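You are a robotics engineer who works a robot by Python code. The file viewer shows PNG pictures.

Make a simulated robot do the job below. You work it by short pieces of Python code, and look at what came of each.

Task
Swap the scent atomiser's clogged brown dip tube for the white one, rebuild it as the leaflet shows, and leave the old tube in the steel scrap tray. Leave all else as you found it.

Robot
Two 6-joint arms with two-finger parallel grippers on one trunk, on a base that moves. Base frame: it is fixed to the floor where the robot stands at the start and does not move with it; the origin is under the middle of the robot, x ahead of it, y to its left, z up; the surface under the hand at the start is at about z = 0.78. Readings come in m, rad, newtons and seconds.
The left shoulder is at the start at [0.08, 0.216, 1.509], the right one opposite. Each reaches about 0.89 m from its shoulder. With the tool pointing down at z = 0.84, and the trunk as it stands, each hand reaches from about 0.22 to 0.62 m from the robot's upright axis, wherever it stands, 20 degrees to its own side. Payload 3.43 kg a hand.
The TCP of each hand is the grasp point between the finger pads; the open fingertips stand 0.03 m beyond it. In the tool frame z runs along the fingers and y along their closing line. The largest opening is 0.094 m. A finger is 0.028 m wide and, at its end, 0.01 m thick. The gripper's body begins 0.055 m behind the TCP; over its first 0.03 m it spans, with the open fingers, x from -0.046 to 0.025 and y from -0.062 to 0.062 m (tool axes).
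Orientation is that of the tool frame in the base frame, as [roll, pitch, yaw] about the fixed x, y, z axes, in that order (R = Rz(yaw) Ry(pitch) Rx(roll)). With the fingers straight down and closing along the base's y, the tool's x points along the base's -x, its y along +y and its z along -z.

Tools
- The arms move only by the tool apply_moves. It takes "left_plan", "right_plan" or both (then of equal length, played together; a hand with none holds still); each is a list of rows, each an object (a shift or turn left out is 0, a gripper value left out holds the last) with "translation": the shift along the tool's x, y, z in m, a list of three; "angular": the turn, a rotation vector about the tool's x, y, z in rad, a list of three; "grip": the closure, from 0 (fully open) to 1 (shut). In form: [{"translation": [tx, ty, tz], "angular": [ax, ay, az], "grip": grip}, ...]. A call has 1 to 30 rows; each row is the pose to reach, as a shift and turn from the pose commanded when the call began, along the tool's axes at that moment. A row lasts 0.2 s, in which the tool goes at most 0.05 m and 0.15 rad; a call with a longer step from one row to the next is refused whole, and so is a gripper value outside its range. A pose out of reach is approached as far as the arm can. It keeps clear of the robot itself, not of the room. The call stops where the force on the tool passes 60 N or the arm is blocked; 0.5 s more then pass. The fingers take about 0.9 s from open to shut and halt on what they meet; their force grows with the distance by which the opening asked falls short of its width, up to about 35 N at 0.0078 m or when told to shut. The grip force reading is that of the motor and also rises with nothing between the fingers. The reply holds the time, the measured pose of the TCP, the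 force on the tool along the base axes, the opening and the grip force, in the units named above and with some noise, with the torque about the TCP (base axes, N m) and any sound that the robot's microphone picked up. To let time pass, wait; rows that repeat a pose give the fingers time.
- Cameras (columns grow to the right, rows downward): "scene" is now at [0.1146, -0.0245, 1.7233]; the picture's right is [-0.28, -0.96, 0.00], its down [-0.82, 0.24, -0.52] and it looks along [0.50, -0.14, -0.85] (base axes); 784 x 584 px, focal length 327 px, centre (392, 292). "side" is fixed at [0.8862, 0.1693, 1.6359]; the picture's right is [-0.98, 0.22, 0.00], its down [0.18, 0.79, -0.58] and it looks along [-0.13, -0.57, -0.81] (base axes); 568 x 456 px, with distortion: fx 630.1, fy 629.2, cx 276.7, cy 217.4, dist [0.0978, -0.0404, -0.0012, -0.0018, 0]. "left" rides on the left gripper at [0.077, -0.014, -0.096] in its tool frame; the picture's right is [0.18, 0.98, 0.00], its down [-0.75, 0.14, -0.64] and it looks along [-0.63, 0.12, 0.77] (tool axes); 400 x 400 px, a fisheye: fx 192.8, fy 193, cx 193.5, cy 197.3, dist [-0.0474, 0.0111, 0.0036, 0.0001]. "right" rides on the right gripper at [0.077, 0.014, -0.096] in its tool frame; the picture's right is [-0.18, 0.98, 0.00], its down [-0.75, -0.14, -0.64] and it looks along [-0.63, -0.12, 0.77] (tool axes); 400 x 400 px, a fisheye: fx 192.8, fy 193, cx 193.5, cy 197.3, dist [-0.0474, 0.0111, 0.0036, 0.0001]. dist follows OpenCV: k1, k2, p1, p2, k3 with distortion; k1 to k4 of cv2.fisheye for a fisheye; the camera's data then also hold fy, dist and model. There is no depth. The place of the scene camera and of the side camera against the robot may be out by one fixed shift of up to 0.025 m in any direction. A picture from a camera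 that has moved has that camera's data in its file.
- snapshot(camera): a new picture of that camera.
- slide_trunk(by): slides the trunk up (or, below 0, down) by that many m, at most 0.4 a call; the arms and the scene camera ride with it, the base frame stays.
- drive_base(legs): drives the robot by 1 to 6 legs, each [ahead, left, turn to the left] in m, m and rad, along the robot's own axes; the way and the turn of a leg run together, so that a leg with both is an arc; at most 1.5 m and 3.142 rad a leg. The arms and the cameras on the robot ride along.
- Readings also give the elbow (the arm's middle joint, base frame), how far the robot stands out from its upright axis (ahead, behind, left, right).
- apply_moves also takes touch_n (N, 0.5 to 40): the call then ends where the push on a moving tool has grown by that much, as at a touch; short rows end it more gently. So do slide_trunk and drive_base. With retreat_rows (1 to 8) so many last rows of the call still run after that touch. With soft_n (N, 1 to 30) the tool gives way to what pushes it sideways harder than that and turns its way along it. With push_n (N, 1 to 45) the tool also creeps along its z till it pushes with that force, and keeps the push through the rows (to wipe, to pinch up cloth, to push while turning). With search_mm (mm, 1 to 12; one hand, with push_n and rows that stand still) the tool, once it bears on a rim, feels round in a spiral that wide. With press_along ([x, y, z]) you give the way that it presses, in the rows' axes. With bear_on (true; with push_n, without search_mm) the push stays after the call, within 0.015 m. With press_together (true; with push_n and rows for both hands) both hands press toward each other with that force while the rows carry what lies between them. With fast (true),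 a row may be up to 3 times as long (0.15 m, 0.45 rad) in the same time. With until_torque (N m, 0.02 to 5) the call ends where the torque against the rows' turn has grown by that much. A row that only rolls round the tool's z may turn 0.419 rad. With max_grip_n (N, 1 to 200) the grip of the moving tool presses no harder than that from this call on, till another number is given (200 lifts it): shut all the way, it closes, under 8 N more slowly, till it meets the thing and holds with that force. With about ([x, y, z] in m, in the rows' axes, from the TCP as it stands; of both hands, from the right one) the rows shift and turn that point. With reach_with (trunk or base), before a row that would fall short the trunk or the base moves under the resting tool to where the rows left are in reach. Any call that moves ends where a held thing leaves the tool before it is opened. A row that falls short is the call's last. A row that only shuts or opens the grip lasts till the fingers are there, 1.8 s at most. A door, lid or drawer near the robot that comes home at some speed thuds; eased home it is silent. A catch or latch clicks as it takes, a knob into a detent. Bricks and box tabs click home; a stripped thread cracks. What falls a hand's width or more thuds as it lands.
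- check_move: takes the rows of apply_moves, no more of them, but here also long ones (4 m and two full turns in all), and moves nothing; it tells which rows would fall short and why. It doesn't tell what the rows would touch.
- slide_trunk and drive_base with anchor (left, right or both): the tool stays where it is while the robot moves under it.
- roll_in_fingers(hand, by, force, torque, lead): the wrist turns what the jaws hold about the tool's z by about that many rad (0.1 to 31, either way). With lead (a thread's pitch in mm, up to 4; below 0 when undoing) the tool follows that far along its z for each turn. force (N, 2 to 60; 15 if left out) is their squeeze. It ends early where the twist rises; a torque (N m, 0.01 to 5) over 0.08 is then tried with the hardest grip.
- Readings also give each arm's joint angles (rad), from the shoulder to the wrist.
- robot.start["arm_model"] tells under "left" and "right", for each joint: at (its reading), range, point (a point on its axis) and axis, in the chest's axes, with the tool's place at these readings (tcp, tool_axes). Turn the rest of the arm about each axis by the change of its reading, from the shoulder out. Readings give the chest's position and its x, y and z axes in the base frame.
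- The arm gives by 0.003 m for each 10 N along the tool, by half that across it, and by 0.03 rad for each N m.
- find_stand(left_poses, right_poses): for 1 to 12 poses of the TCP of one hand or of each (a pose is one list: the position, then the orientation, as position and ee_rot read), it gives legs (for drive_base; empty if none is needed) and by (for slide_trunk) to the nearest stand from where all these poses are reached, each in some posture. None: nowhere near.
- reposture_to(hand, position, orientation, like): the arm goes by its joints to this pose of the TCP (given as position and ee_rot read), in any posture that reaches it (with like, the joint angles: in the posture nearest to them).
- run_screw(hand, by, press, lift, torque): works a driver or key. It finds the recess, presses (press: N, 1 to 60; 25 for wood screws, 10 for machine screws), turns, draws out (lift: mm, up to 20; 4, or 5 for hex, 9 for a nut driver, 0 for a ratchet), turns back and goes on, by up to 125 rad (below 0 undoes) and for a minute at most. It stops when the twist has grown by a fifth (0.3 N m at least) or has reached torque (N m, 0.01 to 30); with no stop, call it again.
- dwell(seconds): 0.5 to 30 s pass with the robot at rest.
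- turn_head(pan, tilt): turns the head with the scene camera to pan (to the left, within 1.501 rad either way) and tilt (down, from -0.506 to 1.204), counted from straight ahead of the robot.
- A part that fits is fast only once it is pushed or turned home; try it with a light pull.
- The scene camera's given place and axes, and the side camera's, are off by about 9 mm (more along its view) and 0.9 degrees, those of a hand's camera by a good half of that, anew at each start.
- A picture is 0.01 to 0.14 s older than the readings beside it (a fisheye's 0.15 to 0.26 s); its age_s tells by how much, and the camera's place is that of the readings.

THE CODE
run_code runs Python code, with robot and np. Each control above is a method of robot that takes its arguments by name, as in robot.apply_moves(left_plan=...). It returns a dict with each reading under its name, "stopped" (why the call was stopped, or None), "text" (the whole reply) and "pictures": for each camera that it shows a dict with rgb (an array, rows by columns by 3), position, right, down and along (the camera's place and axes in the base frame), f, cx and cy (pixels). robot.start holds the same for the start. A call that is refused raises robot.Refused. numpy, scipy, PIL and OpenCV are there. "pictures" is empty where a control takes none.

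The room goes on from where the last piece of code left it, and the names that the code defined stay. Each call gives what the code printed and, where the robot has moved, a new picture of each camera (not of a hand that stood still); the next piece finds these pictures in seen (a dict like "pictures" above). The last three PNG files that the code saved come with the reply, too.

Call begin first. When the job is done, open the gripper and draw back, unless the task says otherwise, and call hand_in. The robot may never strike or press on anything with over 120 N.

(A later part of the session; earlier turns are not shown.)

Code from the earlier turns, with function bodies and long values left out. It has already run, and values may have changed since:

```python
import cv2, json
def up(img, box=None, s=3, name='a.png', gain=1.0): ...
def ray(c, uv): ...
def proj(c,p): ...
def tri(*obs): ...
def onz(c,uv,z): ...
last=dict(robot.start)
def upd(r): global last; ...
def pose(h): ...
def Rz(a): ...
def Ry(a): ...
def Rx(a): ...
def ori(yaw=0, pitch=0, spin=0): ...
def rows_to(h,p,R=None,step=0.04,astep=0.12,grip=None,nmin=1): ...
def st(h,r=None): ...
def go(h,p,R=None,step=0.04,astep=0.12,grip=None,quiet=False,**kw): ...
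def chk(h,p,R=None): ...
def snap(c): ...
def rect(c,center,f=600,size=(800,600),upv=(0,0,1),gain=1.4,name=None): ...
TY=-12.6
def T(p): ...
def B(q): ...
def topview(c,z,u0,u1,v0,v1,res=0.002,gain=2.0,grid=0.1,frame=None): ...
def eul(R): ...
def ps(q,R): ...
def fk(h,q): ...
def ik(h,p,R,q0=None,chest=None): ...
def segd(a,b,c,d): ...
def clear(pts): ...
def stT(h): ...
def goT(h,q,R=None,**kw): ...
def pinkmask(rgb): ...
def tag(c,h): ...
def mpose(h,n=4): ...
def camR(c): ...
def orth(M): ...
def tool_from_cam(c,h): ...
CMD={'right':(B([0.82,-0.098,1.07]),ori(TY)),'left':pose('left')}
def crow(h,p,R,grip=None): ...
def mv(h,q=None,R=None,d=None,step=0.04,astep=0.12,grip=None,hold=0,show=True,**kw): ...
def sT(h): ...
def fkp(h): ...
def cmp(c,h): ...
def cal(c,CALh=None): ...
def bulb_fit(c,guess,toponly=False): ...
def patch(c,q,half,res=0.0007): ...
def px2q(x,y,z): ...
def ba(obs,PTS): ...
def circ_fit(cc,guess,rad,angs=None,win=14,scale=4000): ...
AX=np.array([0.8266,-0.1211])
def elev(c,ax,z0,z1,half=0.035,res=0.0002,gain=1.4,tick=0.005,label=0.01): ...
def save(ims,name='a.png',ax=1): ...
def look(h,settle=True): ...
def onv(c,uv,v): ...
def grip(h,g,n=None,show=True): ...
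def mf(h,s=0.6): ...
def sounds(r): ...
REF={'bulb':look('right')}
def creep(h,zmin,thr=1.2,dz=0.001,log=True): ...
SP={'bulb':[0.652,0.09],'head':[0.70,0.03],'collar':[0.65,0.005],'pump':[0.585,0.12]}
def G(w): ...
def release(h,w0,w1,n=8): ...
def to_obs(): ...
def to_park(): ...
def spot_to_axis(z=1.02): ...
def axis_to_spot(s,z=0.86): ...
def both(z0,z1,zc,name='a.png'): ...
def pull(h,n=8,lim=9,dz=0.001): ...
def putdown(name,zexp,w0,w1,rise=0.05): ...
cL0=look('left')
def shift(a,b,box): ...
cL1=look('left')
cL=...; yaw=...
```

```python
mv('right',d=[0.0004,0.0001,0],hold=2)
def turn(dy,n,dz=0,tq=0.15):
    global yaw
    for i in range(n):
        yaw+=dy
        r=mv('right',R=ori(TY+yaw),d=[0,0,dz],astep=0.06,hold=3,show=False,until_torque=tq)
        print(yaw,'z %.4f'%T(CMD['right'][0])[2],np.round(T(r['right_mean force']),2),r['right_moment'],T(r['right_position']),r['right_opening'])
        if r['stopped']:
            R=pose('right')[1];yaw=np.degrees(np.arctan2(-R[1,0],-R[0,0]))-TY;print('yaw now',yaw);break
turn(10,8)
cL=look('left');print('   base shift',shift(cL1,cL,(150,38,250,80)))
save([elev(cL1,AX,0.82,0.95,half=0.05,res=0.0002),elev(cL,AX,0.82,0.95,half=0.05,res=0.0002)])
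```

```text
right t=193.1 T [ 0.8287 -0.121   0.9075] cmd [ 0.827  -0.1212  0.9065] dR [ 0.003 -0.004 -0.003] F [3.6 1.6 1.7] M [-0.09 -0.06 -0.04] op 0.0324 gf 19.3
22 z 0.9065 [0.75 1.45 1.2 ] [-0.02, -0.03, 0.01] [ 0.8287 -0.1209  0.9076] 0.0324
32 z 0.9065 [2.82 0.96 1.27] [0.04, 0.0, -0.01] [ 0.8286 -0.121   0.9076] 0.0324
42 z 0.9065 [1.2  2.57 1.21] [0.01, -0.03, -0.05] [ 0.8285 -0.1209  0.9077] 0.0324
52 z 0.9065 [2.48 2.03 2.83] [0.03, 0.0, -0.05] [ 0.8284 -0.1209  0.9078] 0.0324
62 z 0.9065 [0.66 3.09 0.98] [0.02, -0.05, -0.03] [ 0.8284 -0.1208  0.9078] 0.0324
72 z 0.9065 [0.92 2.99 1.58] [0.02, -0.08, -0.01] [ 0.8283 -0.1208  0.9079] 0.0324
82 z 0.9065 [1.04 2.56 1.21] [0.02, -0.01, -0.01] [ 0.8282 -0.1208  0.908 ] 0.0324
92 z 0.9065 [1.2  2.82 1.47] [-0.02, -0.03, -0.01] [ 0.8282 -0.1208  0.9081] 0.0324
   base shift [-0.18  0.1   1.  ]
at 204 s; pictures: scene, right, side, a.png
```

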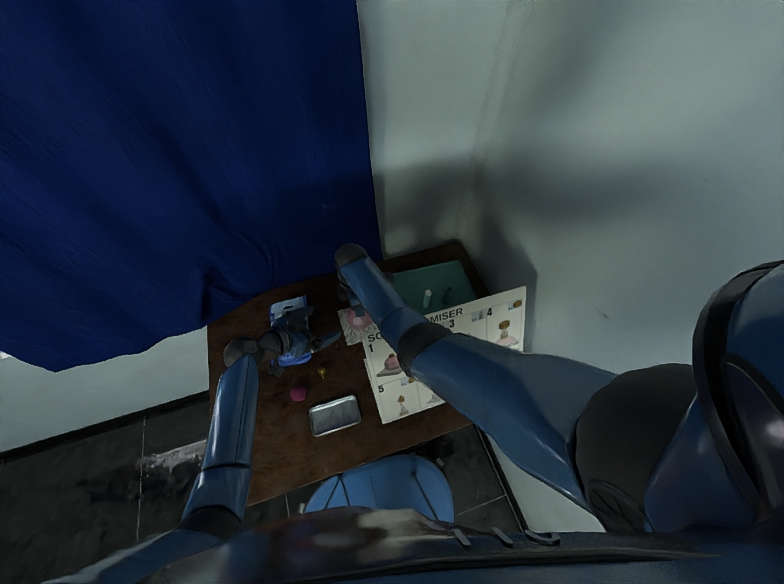

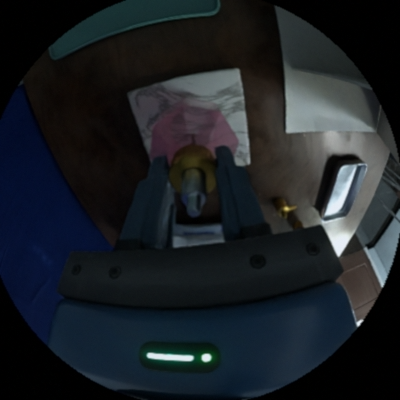

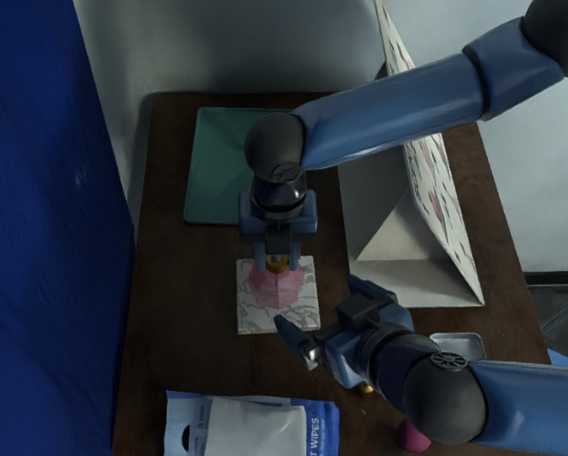

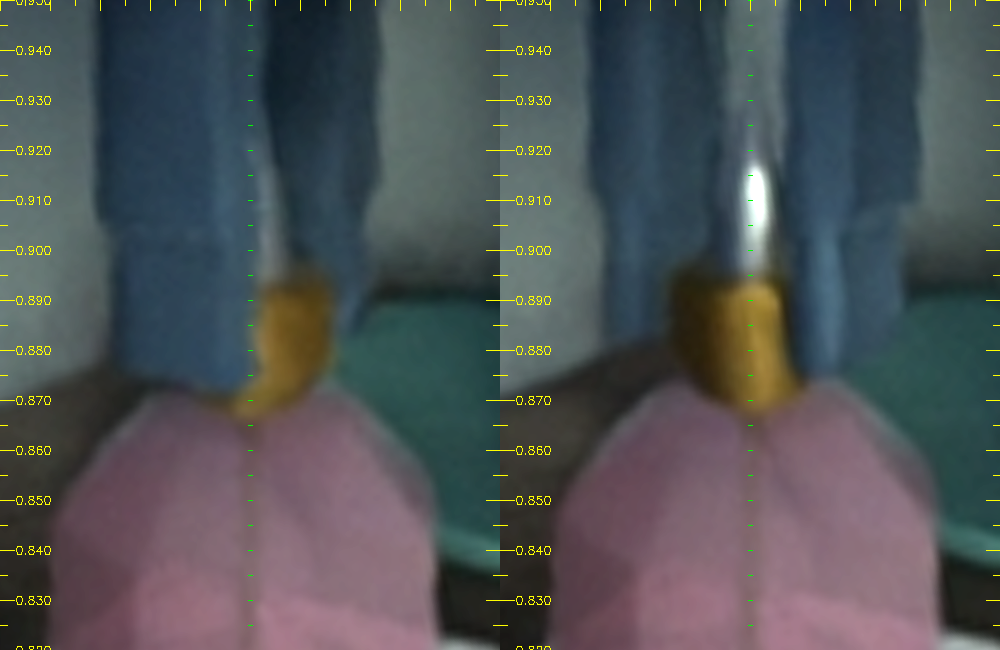

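```python
PITCH=0.0028
total=92.0
def stroke(dy,n,tq=0.15,lead=None):
    global yaw,total
    lead=PITCH if lead is None else lead
    for i in range(n):
        y0=yaw;yaw+=dy
        r=mv('right',R=ori(TY+yaw),d=[0,0,lead*dy/360],astep=0.1,hold=3,show=False,until_torque=tq)
        if r['stopped']:
            R=pose('right')[1];y=np.degrees(np.arctan2(-R[1,0],-R[0,0]))-TY;yaw=y0+(y-y0+180)%360-180
        total+=yaw-y0
        print('yaw %.0f tot %.0f'%(yaw,total),'z %.4f'%T(CMD['right'][0])[2],np.round(T(r['right_mean force']),2) if 'right_mean force' in r else r['right_wrist_force'],r['right_moment'],T(r['right_position']),r['right_opening'])
        if r['stopped']: return False
    return True
mv('right',d=[0.0002,0.0004,0.0015],hold=3);print(mf('right'))
stroke(29,2)
```

```text
right t=204.9 T [ 0.8282 -0.1208  0.9081] cmd [ 0.8272 -0.1208  0.908 ] dR [ 0.002 -0.004  0.001] F [-0.7  1.1 -1. ] M [ 0.03 -0.07  0.02] op 0.0324 gf 19.2
[-0.5487  0.7586 -1.69  ]
yaw 121 tot 121 z 0.9082 [-1.16  0.36 -2.04] [0.08, -0.02, 0.0] [ 0.8275 -0.1208  0.9086] 0.0324
yaw 150 tot 150 z 0.9085 [-1.24 -0.3  -1.8 ] [-0.01, 0.01, 0.01] [ 0.8273 -0.1209  0.9088] 0.0324
at 209 s; pictures: scene, right, side
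```

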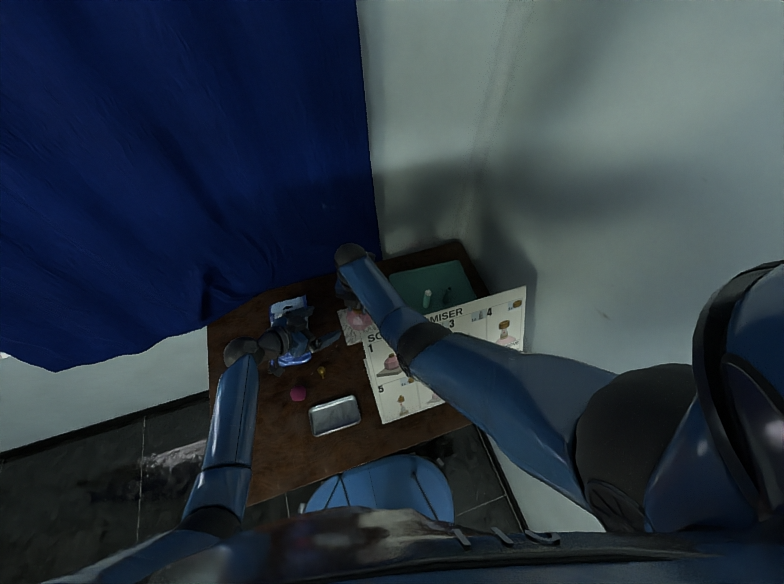

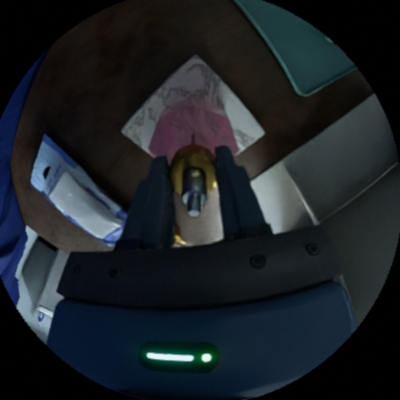

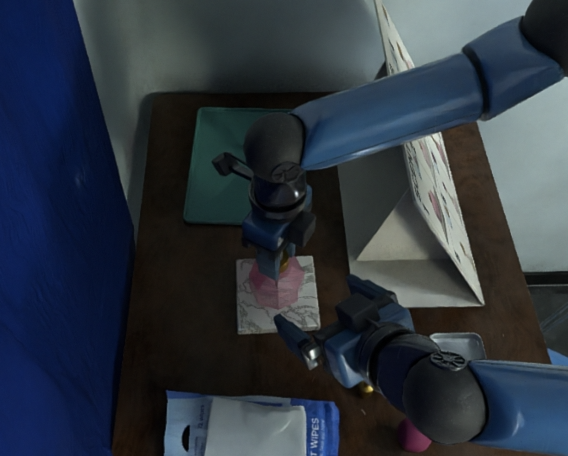

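```python
def regrip(to,force=22,dz=-0.0006,w=0.046):
    global yaw
    mv('right',d=[0,0,dz],hold=1,show=False)
    r=upd(robot.apply_moves(right_plan=[{'grip':G(0.034)},{'grip':G(0.04)},{'grip':G(w)},{'grip':G(w)}]));sounds(r)
    while abs(to-yaw)>1e-6:
        yaw=yaw+np.clip(to-yaw,-120,120);mv('right',R=ori(TY+yaw),astep=0.25,show=False)
    grip('right',1.0,force,show=False)
    mv('right',d=[0,0,-dz],hold=3,show=False);print('regrip',np.round(T(last['right_mean force']),2),T(last['right_position']),last['right_opening'])
regrip(-30)
stroke(30,6)
cL=look('left');print('   base shift',shift(cL1,cL,(150,38,250,80)))
save([elev(cL1,AX,0.82,0.95,half=0.05,res=0.0002),elev(cL,AX,0.82,0.95,half=0.05,res=0.0002)])
```

```text
regrip [-0.83  0.57  0.14] [ 0.8265 -0.1205  0.9082] 0.0321
yaw 0 tot 180 z 0.9087 [-1.99 -1.91 -0.32] [0.06, 0.01, -0.02] [ 0.8265 -0.1206  0.9084] 0.0321
yaw 30 tot 210 z 0.9089 [-1.66 -2.29  0.23] [-0.03, -0.01, -0.01] [ 0.8265 -0.1207  0.9086] 0.0321
yaw 60 tot 240 z 0.9092 [-2.15 -2.53  0.01] [0.01, 0.03, -0.05] [ 0.8279 -0.121   0.9085] 0.0321
yaw 90 tot 270 z 0.9094 [-1.03 -0.08 -0.15] [0.02, -0.02, 0.03] [ 0.8281 -0.1211  0.9087] 0.0321
yaw 120 tot 300 z 0.9096 [-1.61 -0.65 -0.08] [0.04, 0.0, 0.0] [ 0.8282 -0.1211  0.9089] 0.0321
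yaw 150 tot 330 z 0.9099 [-1.38  0.32  0.05] [0.0, 0.02, -0.01] [ 0.8282 -0.1205  0.9097] 0.0321
   base shift [-0.03  0.04  1.  ]
at 230 s; pictures: scene, side, a.png
```

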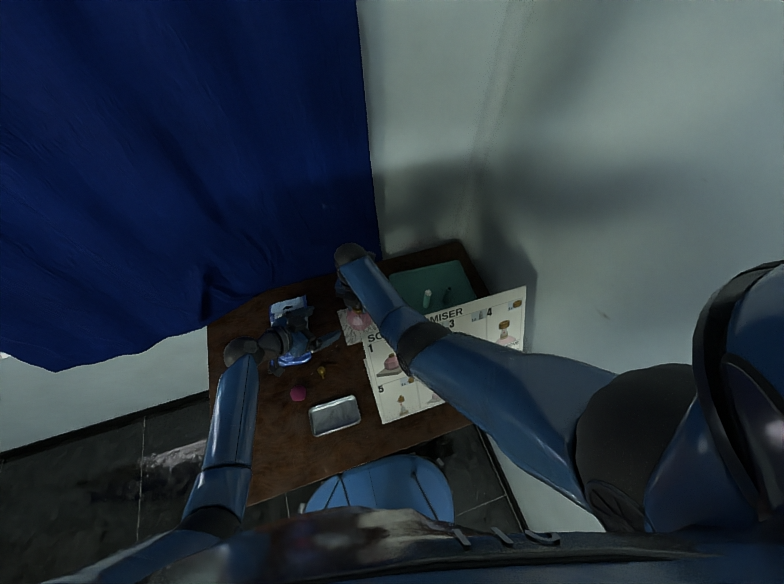

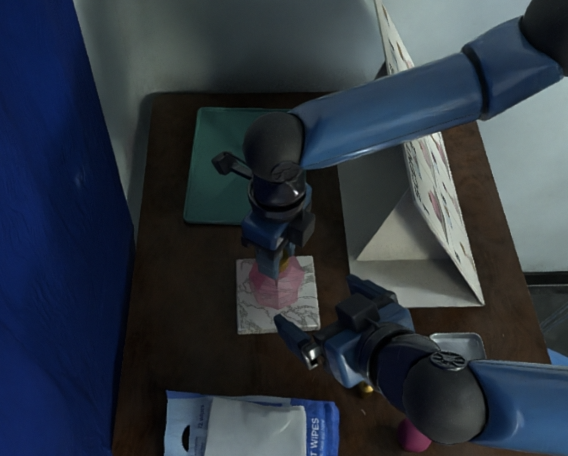

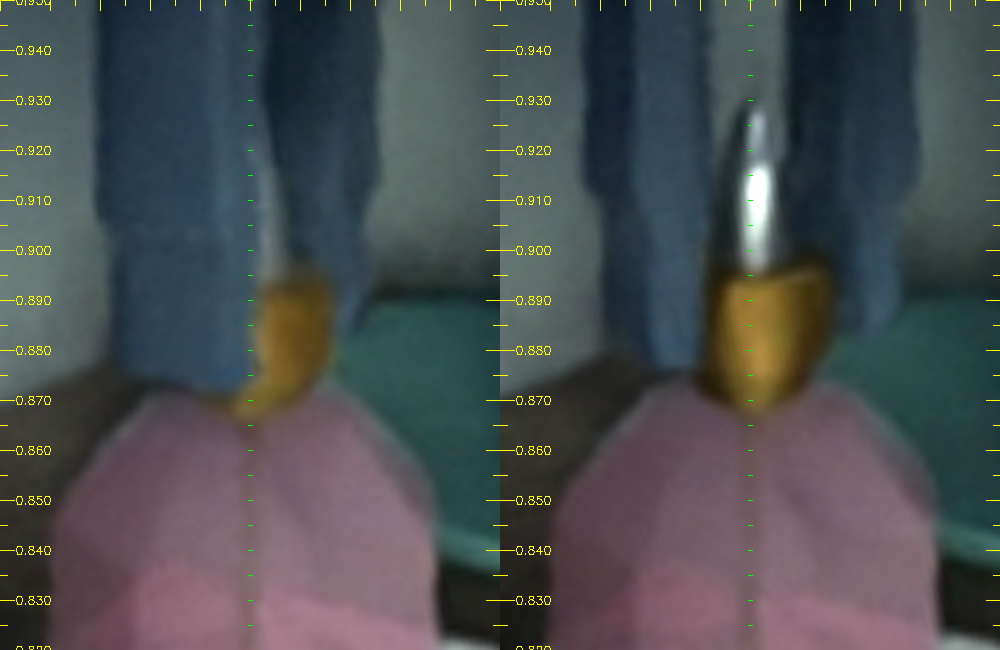

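```python
ok=pull('right',3,lim=2.5,dz=0.0008)
```

```text
z 0.9107 read 0.9097 [-1.8  -1.77 -2.05] 0.0321
  z 0.9115 read 0.9097 [-1.33 -2.23 -2.25] 0.0321
  z 0.9123 read 0.9097 [-1.51 -2.26 -4.13] 0.0321
at 233 s; pictures: scene, side
```

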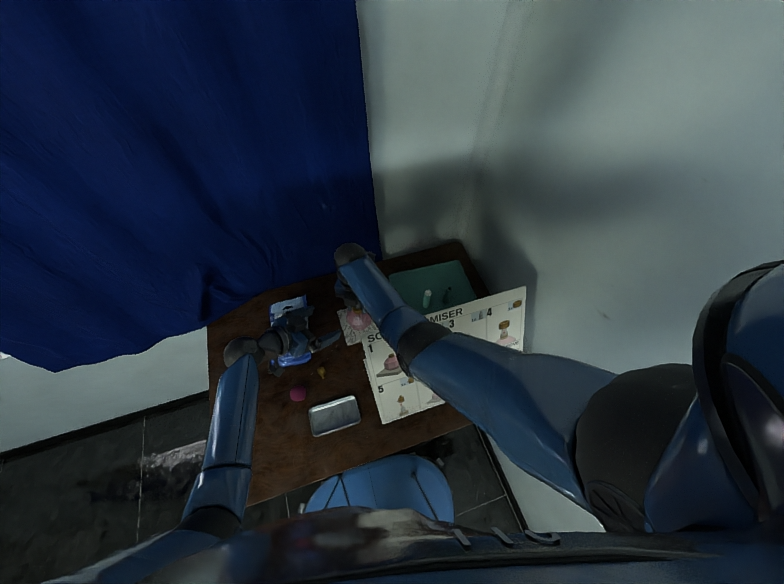

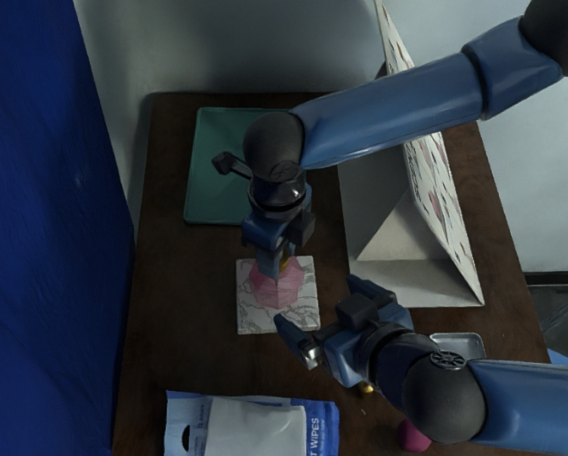

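```python
mv('right',d=[-0.0003,-0.0002,-0.0024],hold=2)
regrip(-30,dz=-0.0005)
mv('right',d=[0,0,0.0015],hold=3);print(T(last['right_mean force']))
stroke(30,6)
cL=look('left');print('   base shift',shift(cL1,cL,(150,38,250,80)))
save([elev(cL1,AX,0.82,0.95,half=0.05,res=0.0002),elev(cL,AX,0.82,0.95,half=0.05,res=0.0002)])
```

```text
right t=233.5 T [ 0.8283 -0.1205  0.9097] cmd [ 0.8269 -0.121   0.9099] dR [-0.002 -0.002  0.002] F [-3.4 -0.8 -1.3] M [ 0.03  0.06 -0.03] op 0.0321 gf 20.2
regrip [-0.39  0.45  0.19] [ 0.8265 -0.1208  0.9096] 0.0323
right t=242.5 T [ 0.8265 -0.1208  0.9096] cmd [ 0.8269 -0.121   0.9114] dR [-0.005  0.003  0.003] F [-0.5  1.7 -3.9] M [ 0.03 -0.01  0.  ] op 0.0323 gf 20.3
[-0.1403  2.0487 -2.72  ]
yaw 0 tot 360 z 0.9116 [-1.63  0.54 -5.95] [0.01, -0.04, 0.01] [ 0.8265 -0.121   0.91  ] 0.0323
yaw 30 tot 390 z 0.9118 [-1.63  0.3  -3.89] [0.03, 0.02, 0.0] [ 0.8272 -0.1214  0.9088] 0.0323
yaw 60 tot 420 z 0.9121 [-1.16  0.3  -2.94] [-0.01, 0.0, 0.03] [ 0.8275 -0.1215  0.909 ] 0.0323
yaw 90 tot 450 z 0.9123 [ 1.03 -1.3  -2.89] [0.02, 0.03, 0.02] [ 0.8278 -0.1217  0.9092] 0.0323
yaw 120 tot 480 z 0.9125 [ 2.33 -0.49 -4.96] [-0.01, -0.03, 0.0] [ 0.8284 -0.1218  0.9105] 0.0323
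yaw 150 tot 510 z 0.9128 [ 1.21 -2.36 -2.19] [-0.02, -0.01, -0.02] [ 0.8287 -0.1215  0.9107] 0.0323
   base shift [-0.12 -0.04  1.  ]
at 254 s; pictures: scene, side, a.png
```

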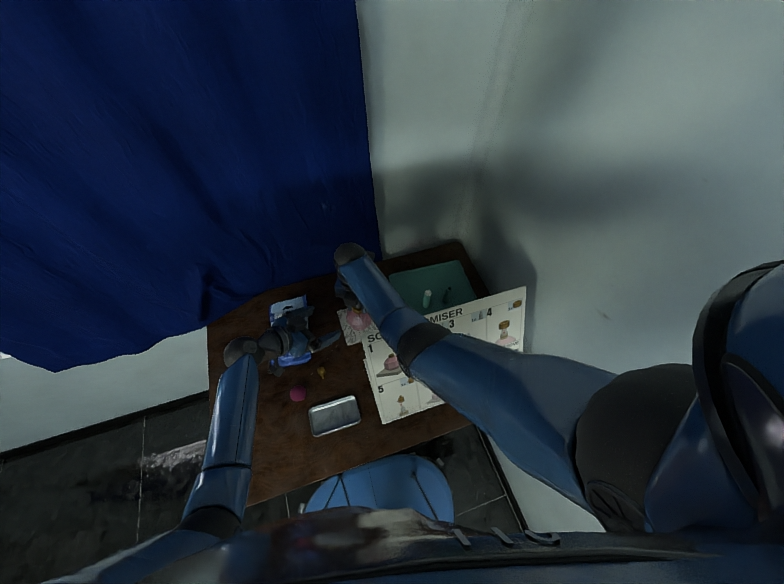

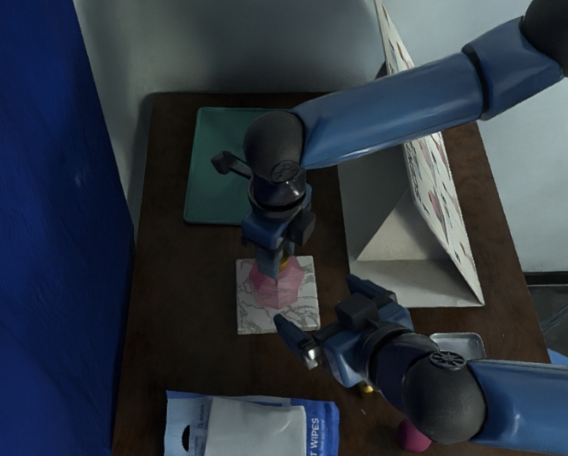

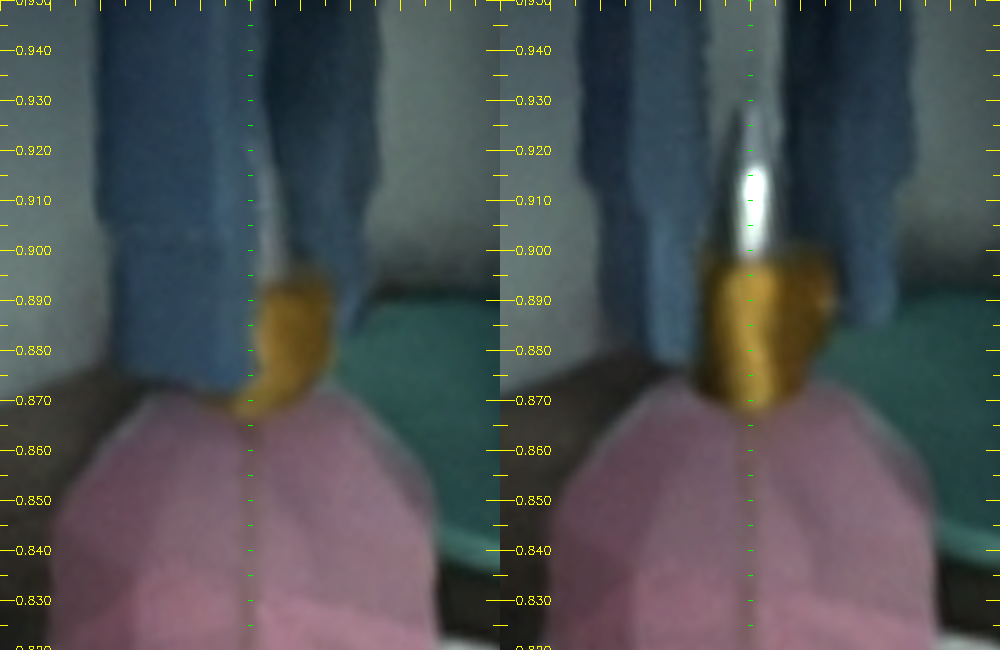

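```python
mv('right',d=[0,0,-0.001],hold=2)
regrip(-30,dz=-0.0005)
mv('right',d=[0,0,0.0012],hold=3);print(T(last['right_mean force']))
stroke(30,6)
cL=look('left');print('   base shift',shift(cL1,cL,(150,38,250,80)))
save([elev(cL1,AX,0.82,0.95,half=0.05,res=0.0002),elev(cL,AX,0.82,0.95,half=0.05,res=0.0002)])
```

```text
right t=255.1 T [ 0.8287 -0.1215  0.9107] cmd [ 0.8269 -0.121   0.9118] dR [-0.001  0.004 -0.006] F [ 1.8 -1.7 -0.5] M [ 0.02 -0.03 -0.01] op 0.0323 gf 20.8
regrip [-1.31  0.46  0.27] [ 0.8274 -0.1207  0.9121] 0.032
right t=263.9 T [ 0.8274 -0.1207  0.9121] cmd [ 0.8269 -0.121   0.913 ] dR [-0.003 -0.001 -0.003] F [-1.8 -0.1 -2.1] M [ 0.03 -0.01  0.01] op 0.032 gf 20.7
[-0.9996  0.4836 -2.81  ]
yaw 0 tot 540 z 0.9132 [-1.37  0.53 -3.19] [0.05, 0.02, 0.0] [ 0.8274 -0.121   0.9123] 0.032
yaw 30 tot 570 z 0.9134 [ 1.57 -1.03 -2.81] [0.0, 0.01, 0.03] [ 0.8274 -0.1211  0.9125] 0.032
yaw 60 tot 600 z 0.9137 [-1.63  0.42 -2.67] [-0.02, -0.01, 0.0] [ 0.8273 -0.1209  0.9128] 0.032
yaw 90 tot 630 z 0.9139 [ 1.84 -0.77 -2.92] [0.01, -0.05, 0.01] [ 0.8274 -0.1209  0.9131] 0.032
yaw 120 tot 660 z 0.9141 [ 2.41 -1.19 -0.2 ] [-0.05, 0.0, -0.01] [ 0.8276 -0.1209  0.9133] 0.032
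yaw 150 tot 690 z 0.9144 [ 2.1  -0.45 -2.39] [-0.03, 0.0, -0.01] [ 0.8281 -0.1205  0.9125] 0.032
   base shift [-0.32  0.02  1.  ]
at 276 s; pictures: scene, side, a.png
```

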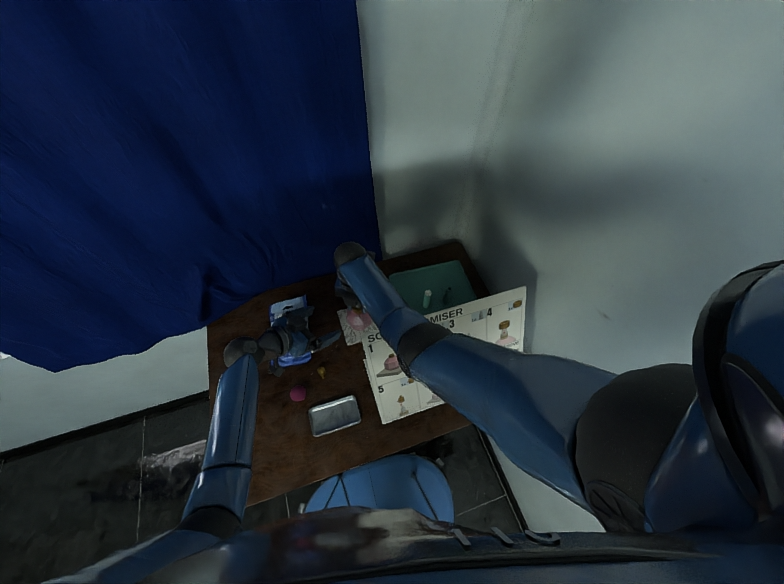

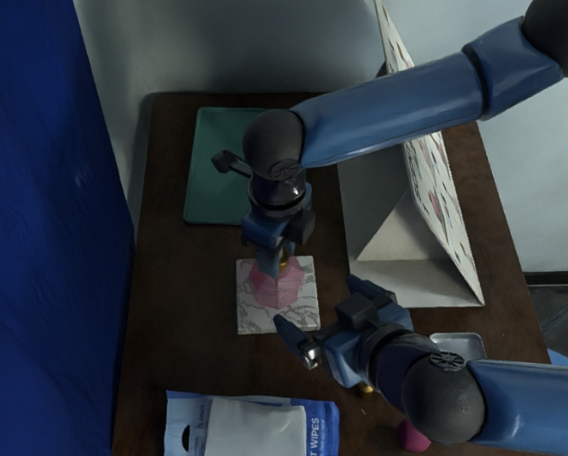

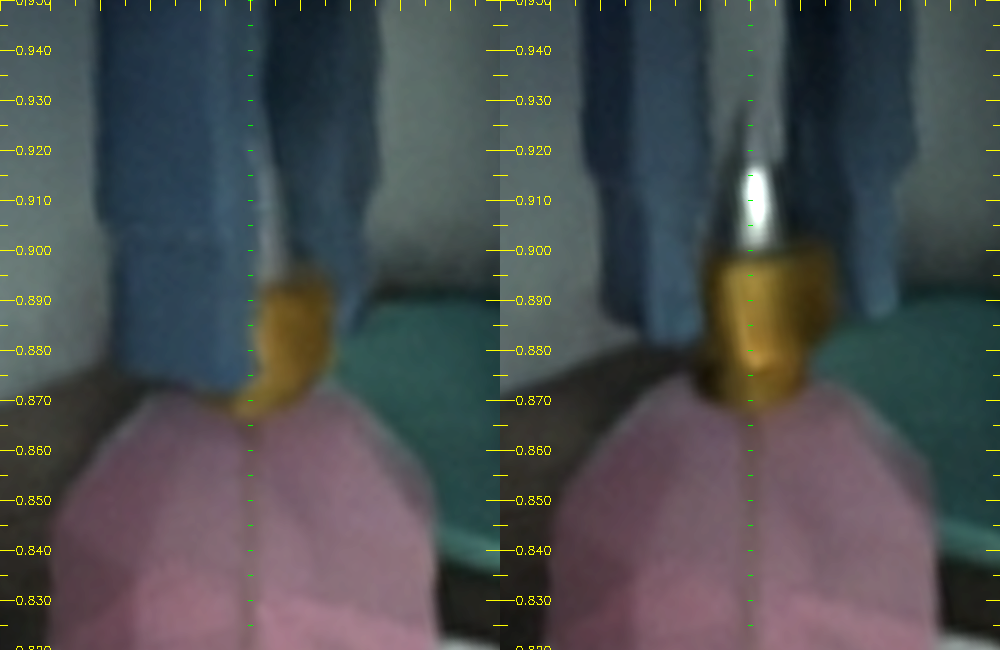

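```python
mv('right',d=[0,0,-0.001],hold=2)
regrip(-30,dz=-0.0005)
mv('right',d=[0,0,0.0014],hold=3);print(T(last['right_mean force']))
for i in range(6):
    if not stroke(30,1):break
    if T(last['right_mean force'])[2]>-1.0:
        if pull('right',2,lim=2.0,dz=0.001): print('free');break
        mv('right',d=[0,0,-0.0005],hold=2,show=False)
cL=look('left');print('   base shift',shift(cL1,cL,(150,38,250,80)))
save([elev(cL1,AX,0.82,0.95,half=0.05,res=0.0002),elev(cL,AX,0.82,0.95,half=0.05,res=0.0002)])
```

```text
right t=276.5 T [ 0.8281 -0.1205  0.9125] cmd [ 0.8269 -0.121   0.9134] dR [-0.002 -0.002  0.001] F [ 2.4 -0.6 -0.6] M [ 0.   -0.02  0.01] op 0.032 gf 19.8
regrip [-0.62  0.01  0.8 ] [ 0.8271 -0.1191  0.9138] 0.0318
right t=285.9 T [ 0.8271 -0.1191  0.9138] cmd [ 0.8269 -0.121   0.9148] dR [ 0.001  0.001 -0.002] F [-1.   0.1 -3.6] M [ 0.04 -0.03  0.02] op 0.0318 gf 20.0
[-0.4131  0.7479 -3.27  ]
yaw 0 tot 720 z 0.9150 [-1.49  0.29 -5.04] [0.02, -0.04, 0.02] [ 0.8271 -0.1194  0.914 ] 0.0318
yaw 30 tot 750 z 0.9152 [-0.01 -0.25  0.05] [-0.01, -0.01, -0.02] [ 0.8271 -0.12    0.9149] 0.0315
  z 0.9162 read 0.9155 [ 0.28  0.08 -0.13] 0.0315
  z 0.9172 read 0.9161 [ 0.39 -0.07 -0.52] 0.0315
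free
   base shift [0.03 0.02 1.  ]
at 292 s; pictures: scene, right, side, a.png
```

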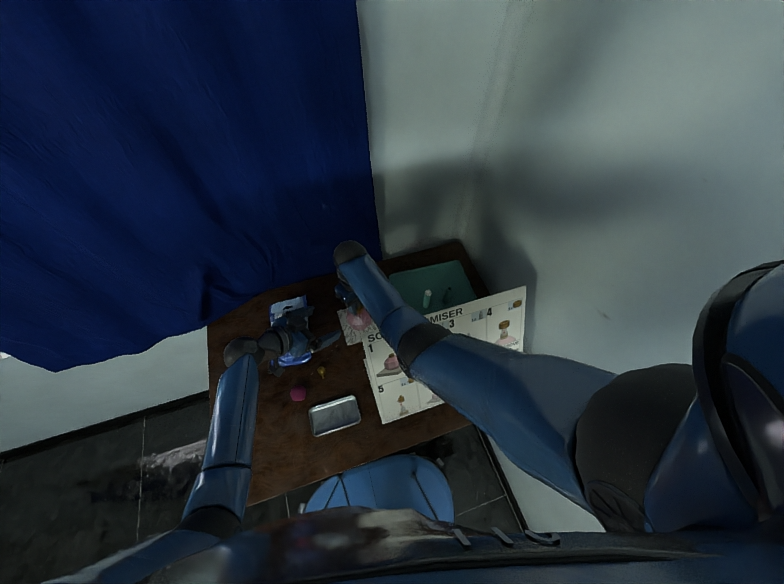

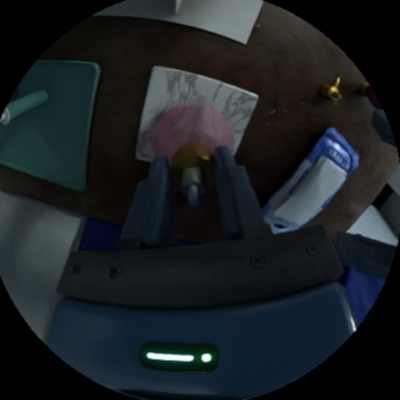

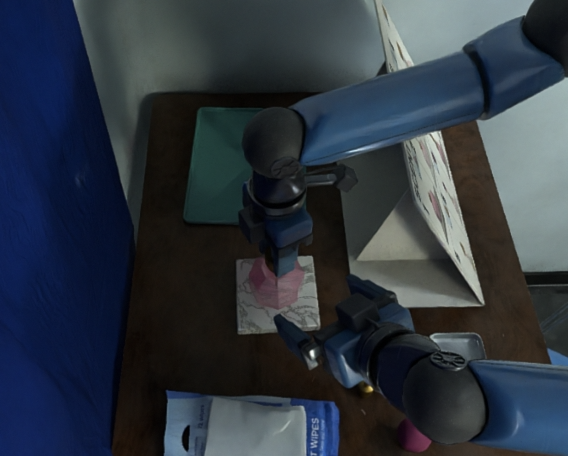

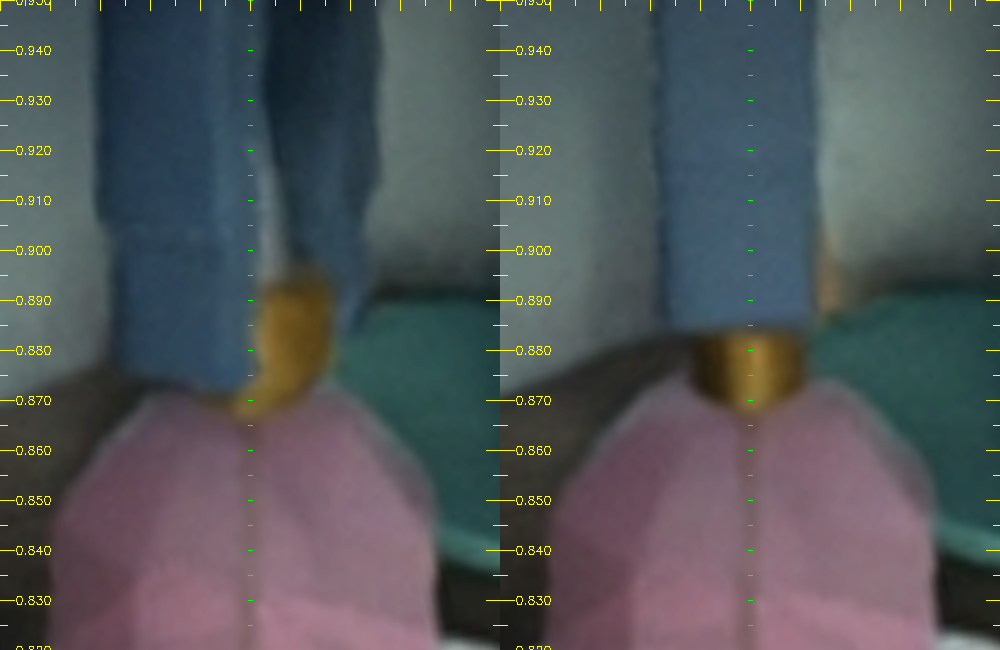

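```python
REF['collar_free']=look('right');COLXY=T(CMD['right'][0])[:2].copy();print(COLXY)
for z in (0.925,0.935,0.95,0.972):
    r=mv('right',[*COLXY,z],step=0.003,hold=3,touch_n=3,show=False);print(z,T(r['right_mean force']) if 'right_mean force' in r else None)
    if r['stopped']:break
mv('right',R=ori(TY),hold=1);yaw=0
cL=look('left');REF['collar_up']=look('right');REF['collar_upL']=cL
save([elev(cL,AX,0.84,0.98,half=0.05,res=0.00015)])
```

```text
[ 0.8269 -0.121 ]
0.925 [ 0.0054  0.0217 -0.27  ]
0.935 [ 0.0378  0.1519 -0.37  ]
0.95 [-0.3354  0.171  -0.06  ]
0.972 [-0.1595  0.0258 -0.19  ]
right t=301.4 T [ 0.8279 -0.1204  0.9712] cmd [ 0.8269 -0.121   0.972 ] dR [ 0.     0.005 -0.004] F [ 0.   0.4 -0.3] M [-0.   -0.03  0.02] op 0.0315 gf 19.1
at 302 s; pictures: scene, right, side, a.png
```

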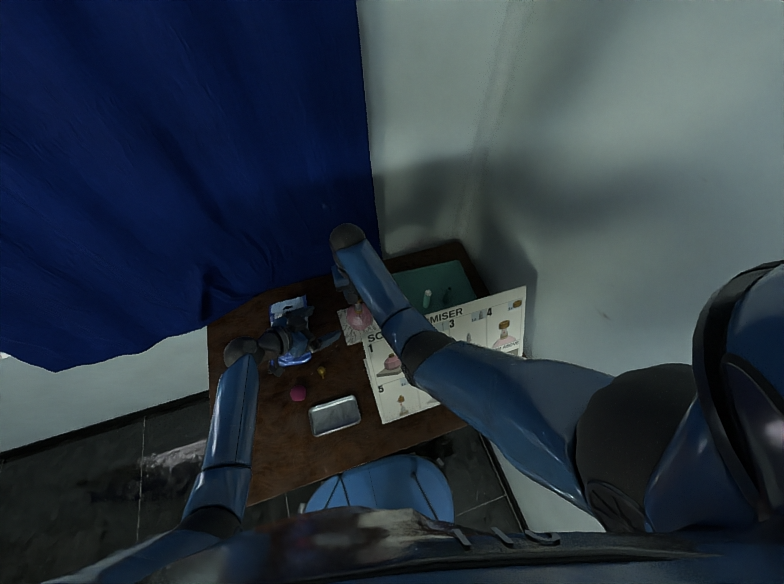

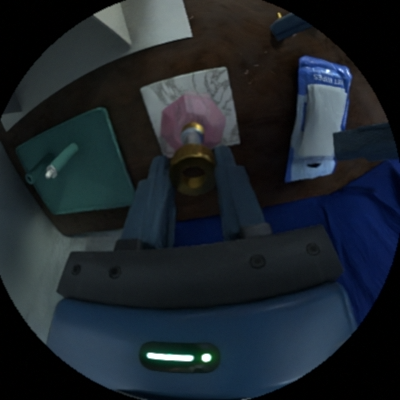

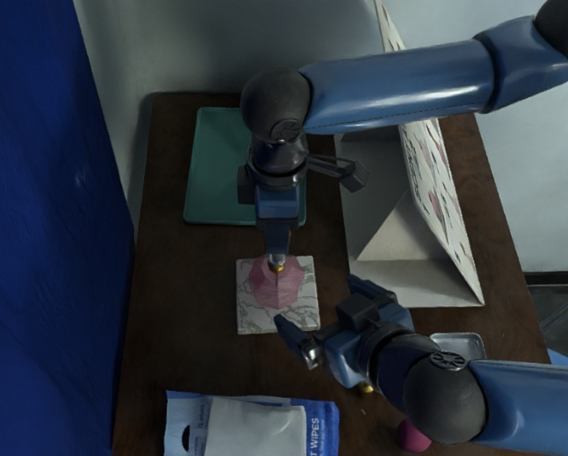

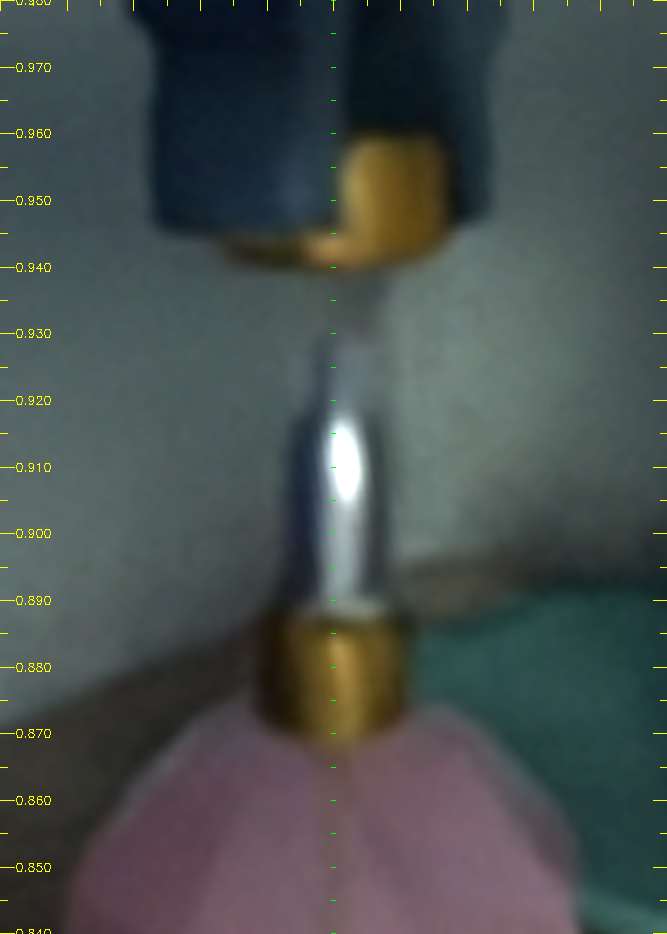

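```python
to_park()
axis_to_spot(SP['collar'],0.87)
putdown('collar',0.8135,0.0315,0.05)
```

```text
left t=305.1 T [0.7206 0.3007 1.0197] cmd [0.72 0.3  1.02] dR [ 0.001 -0.004 -0.001] F [-0.1  0.6 -0.2] M [-0.    0.01 -0.01] op 0.0939 gf 0.0
right t=310.6 T [ 0.6475 -0.0031  0.8694] cmd [ 0.646 -0.003  0.87 ] dR [ 0.     0.003 -0.004] F [ 0.2  0.5 -0.5] M [ 0.01  0.03 -0.01] op 0.0315 gf 19.5
right t=313.1 T [ 0.6456 -0.0024  0.8178] cmd [ 0.646  -0.003   0.8175] dR [ 0.     0.005 -0.004] F [-1.2  0.2 -0.9] M [-0.01 -0.03 -0.02] op 0.0315 gf 19.2
  z 0.8165 read 0.8176 [-0.09 -0.1  -0.36] 0.0315
  z 0.8155 read 0.8149 [-0.11 -0.29 -0.48] 0.0315
  z 0.8145 read 0.8161 [-0.12 -0.09 -0.31] 0.0315
  z 0.8135 read 0.8141 [-0.48 -0.78  1.7 ] 0.0315
right t=320.1 T [ 0.6465 -0.0028  0.8137] cmd [ 0.646  -0.003   0.8138] dR [ 0.002  0.005 -0.004] F [-0.4 -0.1  0.2] M [ 0.   -0.01  0.  ] op 0.05 gf 0.1
right t=321.8 T [ 0.6462 -0.0023  0.8626] cmd [ 0.646  -0.003   0.8638] dR [ 0.002  0.003 -0.004] F [-0.8  0.  -0.4] M [-0.    0.02  0.03] op 0.05 gf 0.1
at 322 s; pictures: scene, right, left, side, a.png
```

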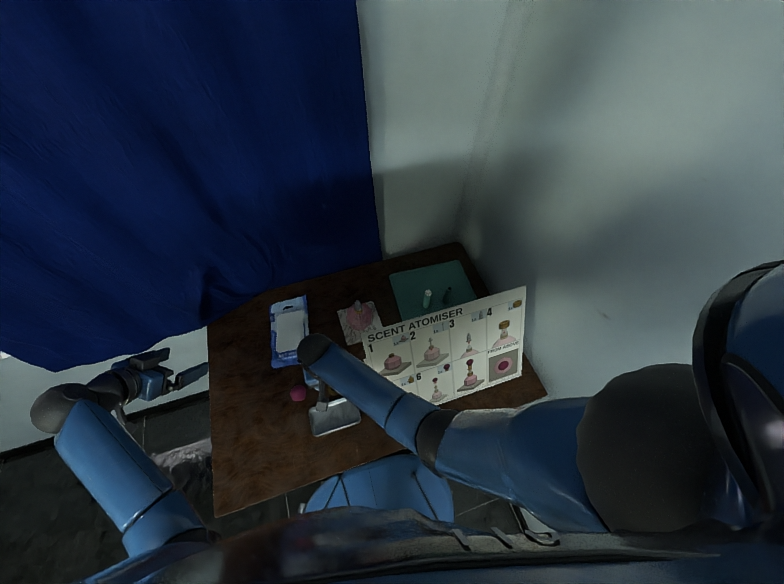

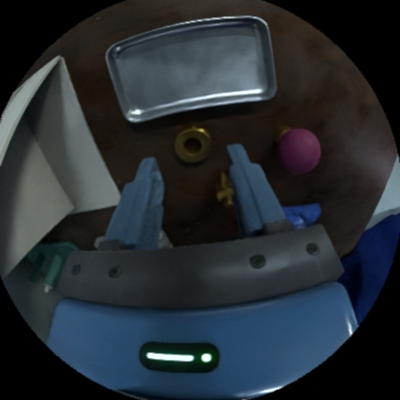

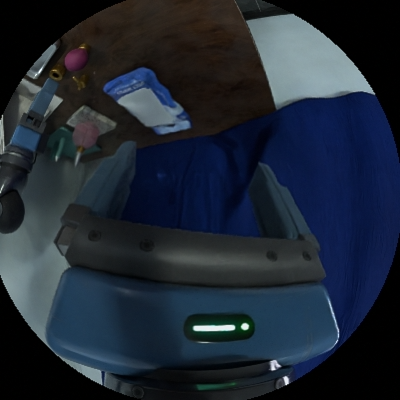

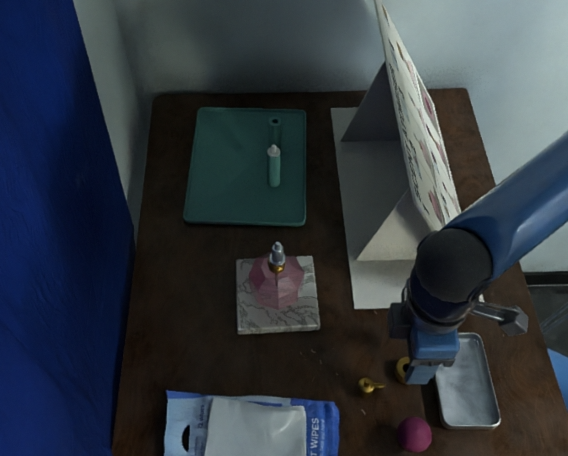

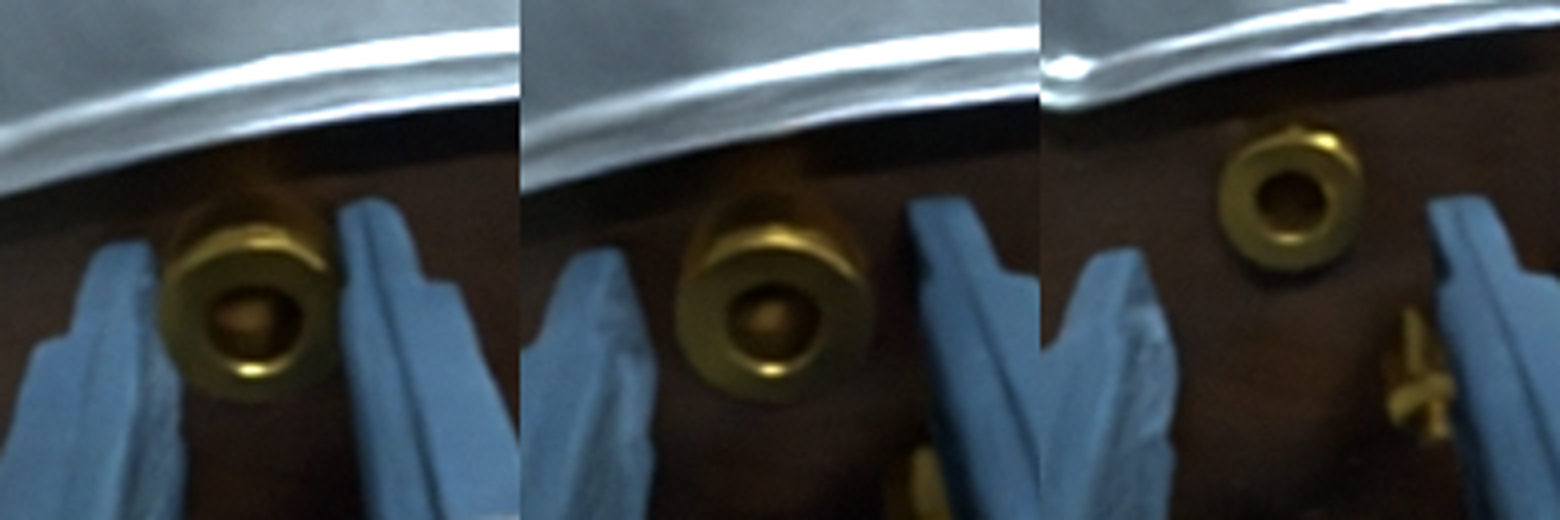

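```python
AX=np.array([0.8269,-0.1210])
spot_to_axis();to_obs()
mv('right',[AX[0],AX[1],0.97],step=0.02,grip=G(0.04),hold=1)
cR0,cL0=both(0.84,0.98,0.90,'b.png')
mv('right',[AX[0],AX[1],0.924],step=0.008,hold=1,touch_n=5)
REF['pump_open']=look('right')
r=grip('right',1.0,18);print(mf('right'))
cL1=look('left');REF['pump']=look('right')
ok=pull('right',6,lim=8)
cL=look('left')
save([elev(cL1,AX,0.79,0.95,half=0.05),elev(cL,AX,0.79,0.95,half=0.05)])
```

```text
right t=326.7 T [ 0.829  -0.1206  1.021 ] cmd [ 0.8269 -0.121   1.02  ] dR [ 0.     0.005 -0.004] F [ 0.1 -0.2  0.7] M [-0.01  0.01 -0.02] op 0.05 gf 0.0
left t=329.4 T [ 0.7669 -0.0025  0.955 ] cmd [ 0.765 -0.005  0.955] dR [ 0.002 -0.001 -0.004] F [-0.3  0.9 -0.4] M [-0.    0.02  0.03] op 0.0939 gf 0.0
right t=330.3 T [ 0.8265 -0.1214  0.9686] cmd [ 0.8269 -0.121   0.97  ] dR [ 0.003 -0.002 -0.005] F [-0.5  0.2  0.7] M [-0.03  0.   -0.01] op 0.0398 gf 0.0
right t=333.0 T [ 0.8263 -0.1207  0.924 ] cmd [ 0.8269 -0.121   0.924 ] dR [ 0.001 -0.004 -0.005] F [ 0.4  0.3 -0.6] M [-0.01 -0.03 -0.06] op 0.0398 gf 0.2
right t=335.5 T [ 0.8261 -0.1208  0.9234] cmd [ 0.8269 -0.121   0.924 ] dR [ 0.003 -0.002 -0.005] F [ 0.4 -0.8  0. ] M [0.01 0.   0.  ] op 0.0146 gf 15.2
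[0.0162 0.0651 0.07  ]
  z 0.9250 read 0.9234 [-0.24  0.03  0.08] 0.0146
  z 0.9260 read 0.9247 [0.2  0.1  0.05] 0.0146
  z 0.9270 read 0.9257 [-0.23 -0.18 -0.59] 0.0146
  z 0.9280 read 0.9277 [ 0.37  0.35 -0.16] 0.0146
  z 0.9290 read 0.9291 [ 0.02  0.5  -0.16] 0.0146
  z 0.9300 read 0.9304 [-0.15 -0.14 -0.14] 0.0146
at 343 s; pictures: scene, right, left, side, b.png, a.png
```

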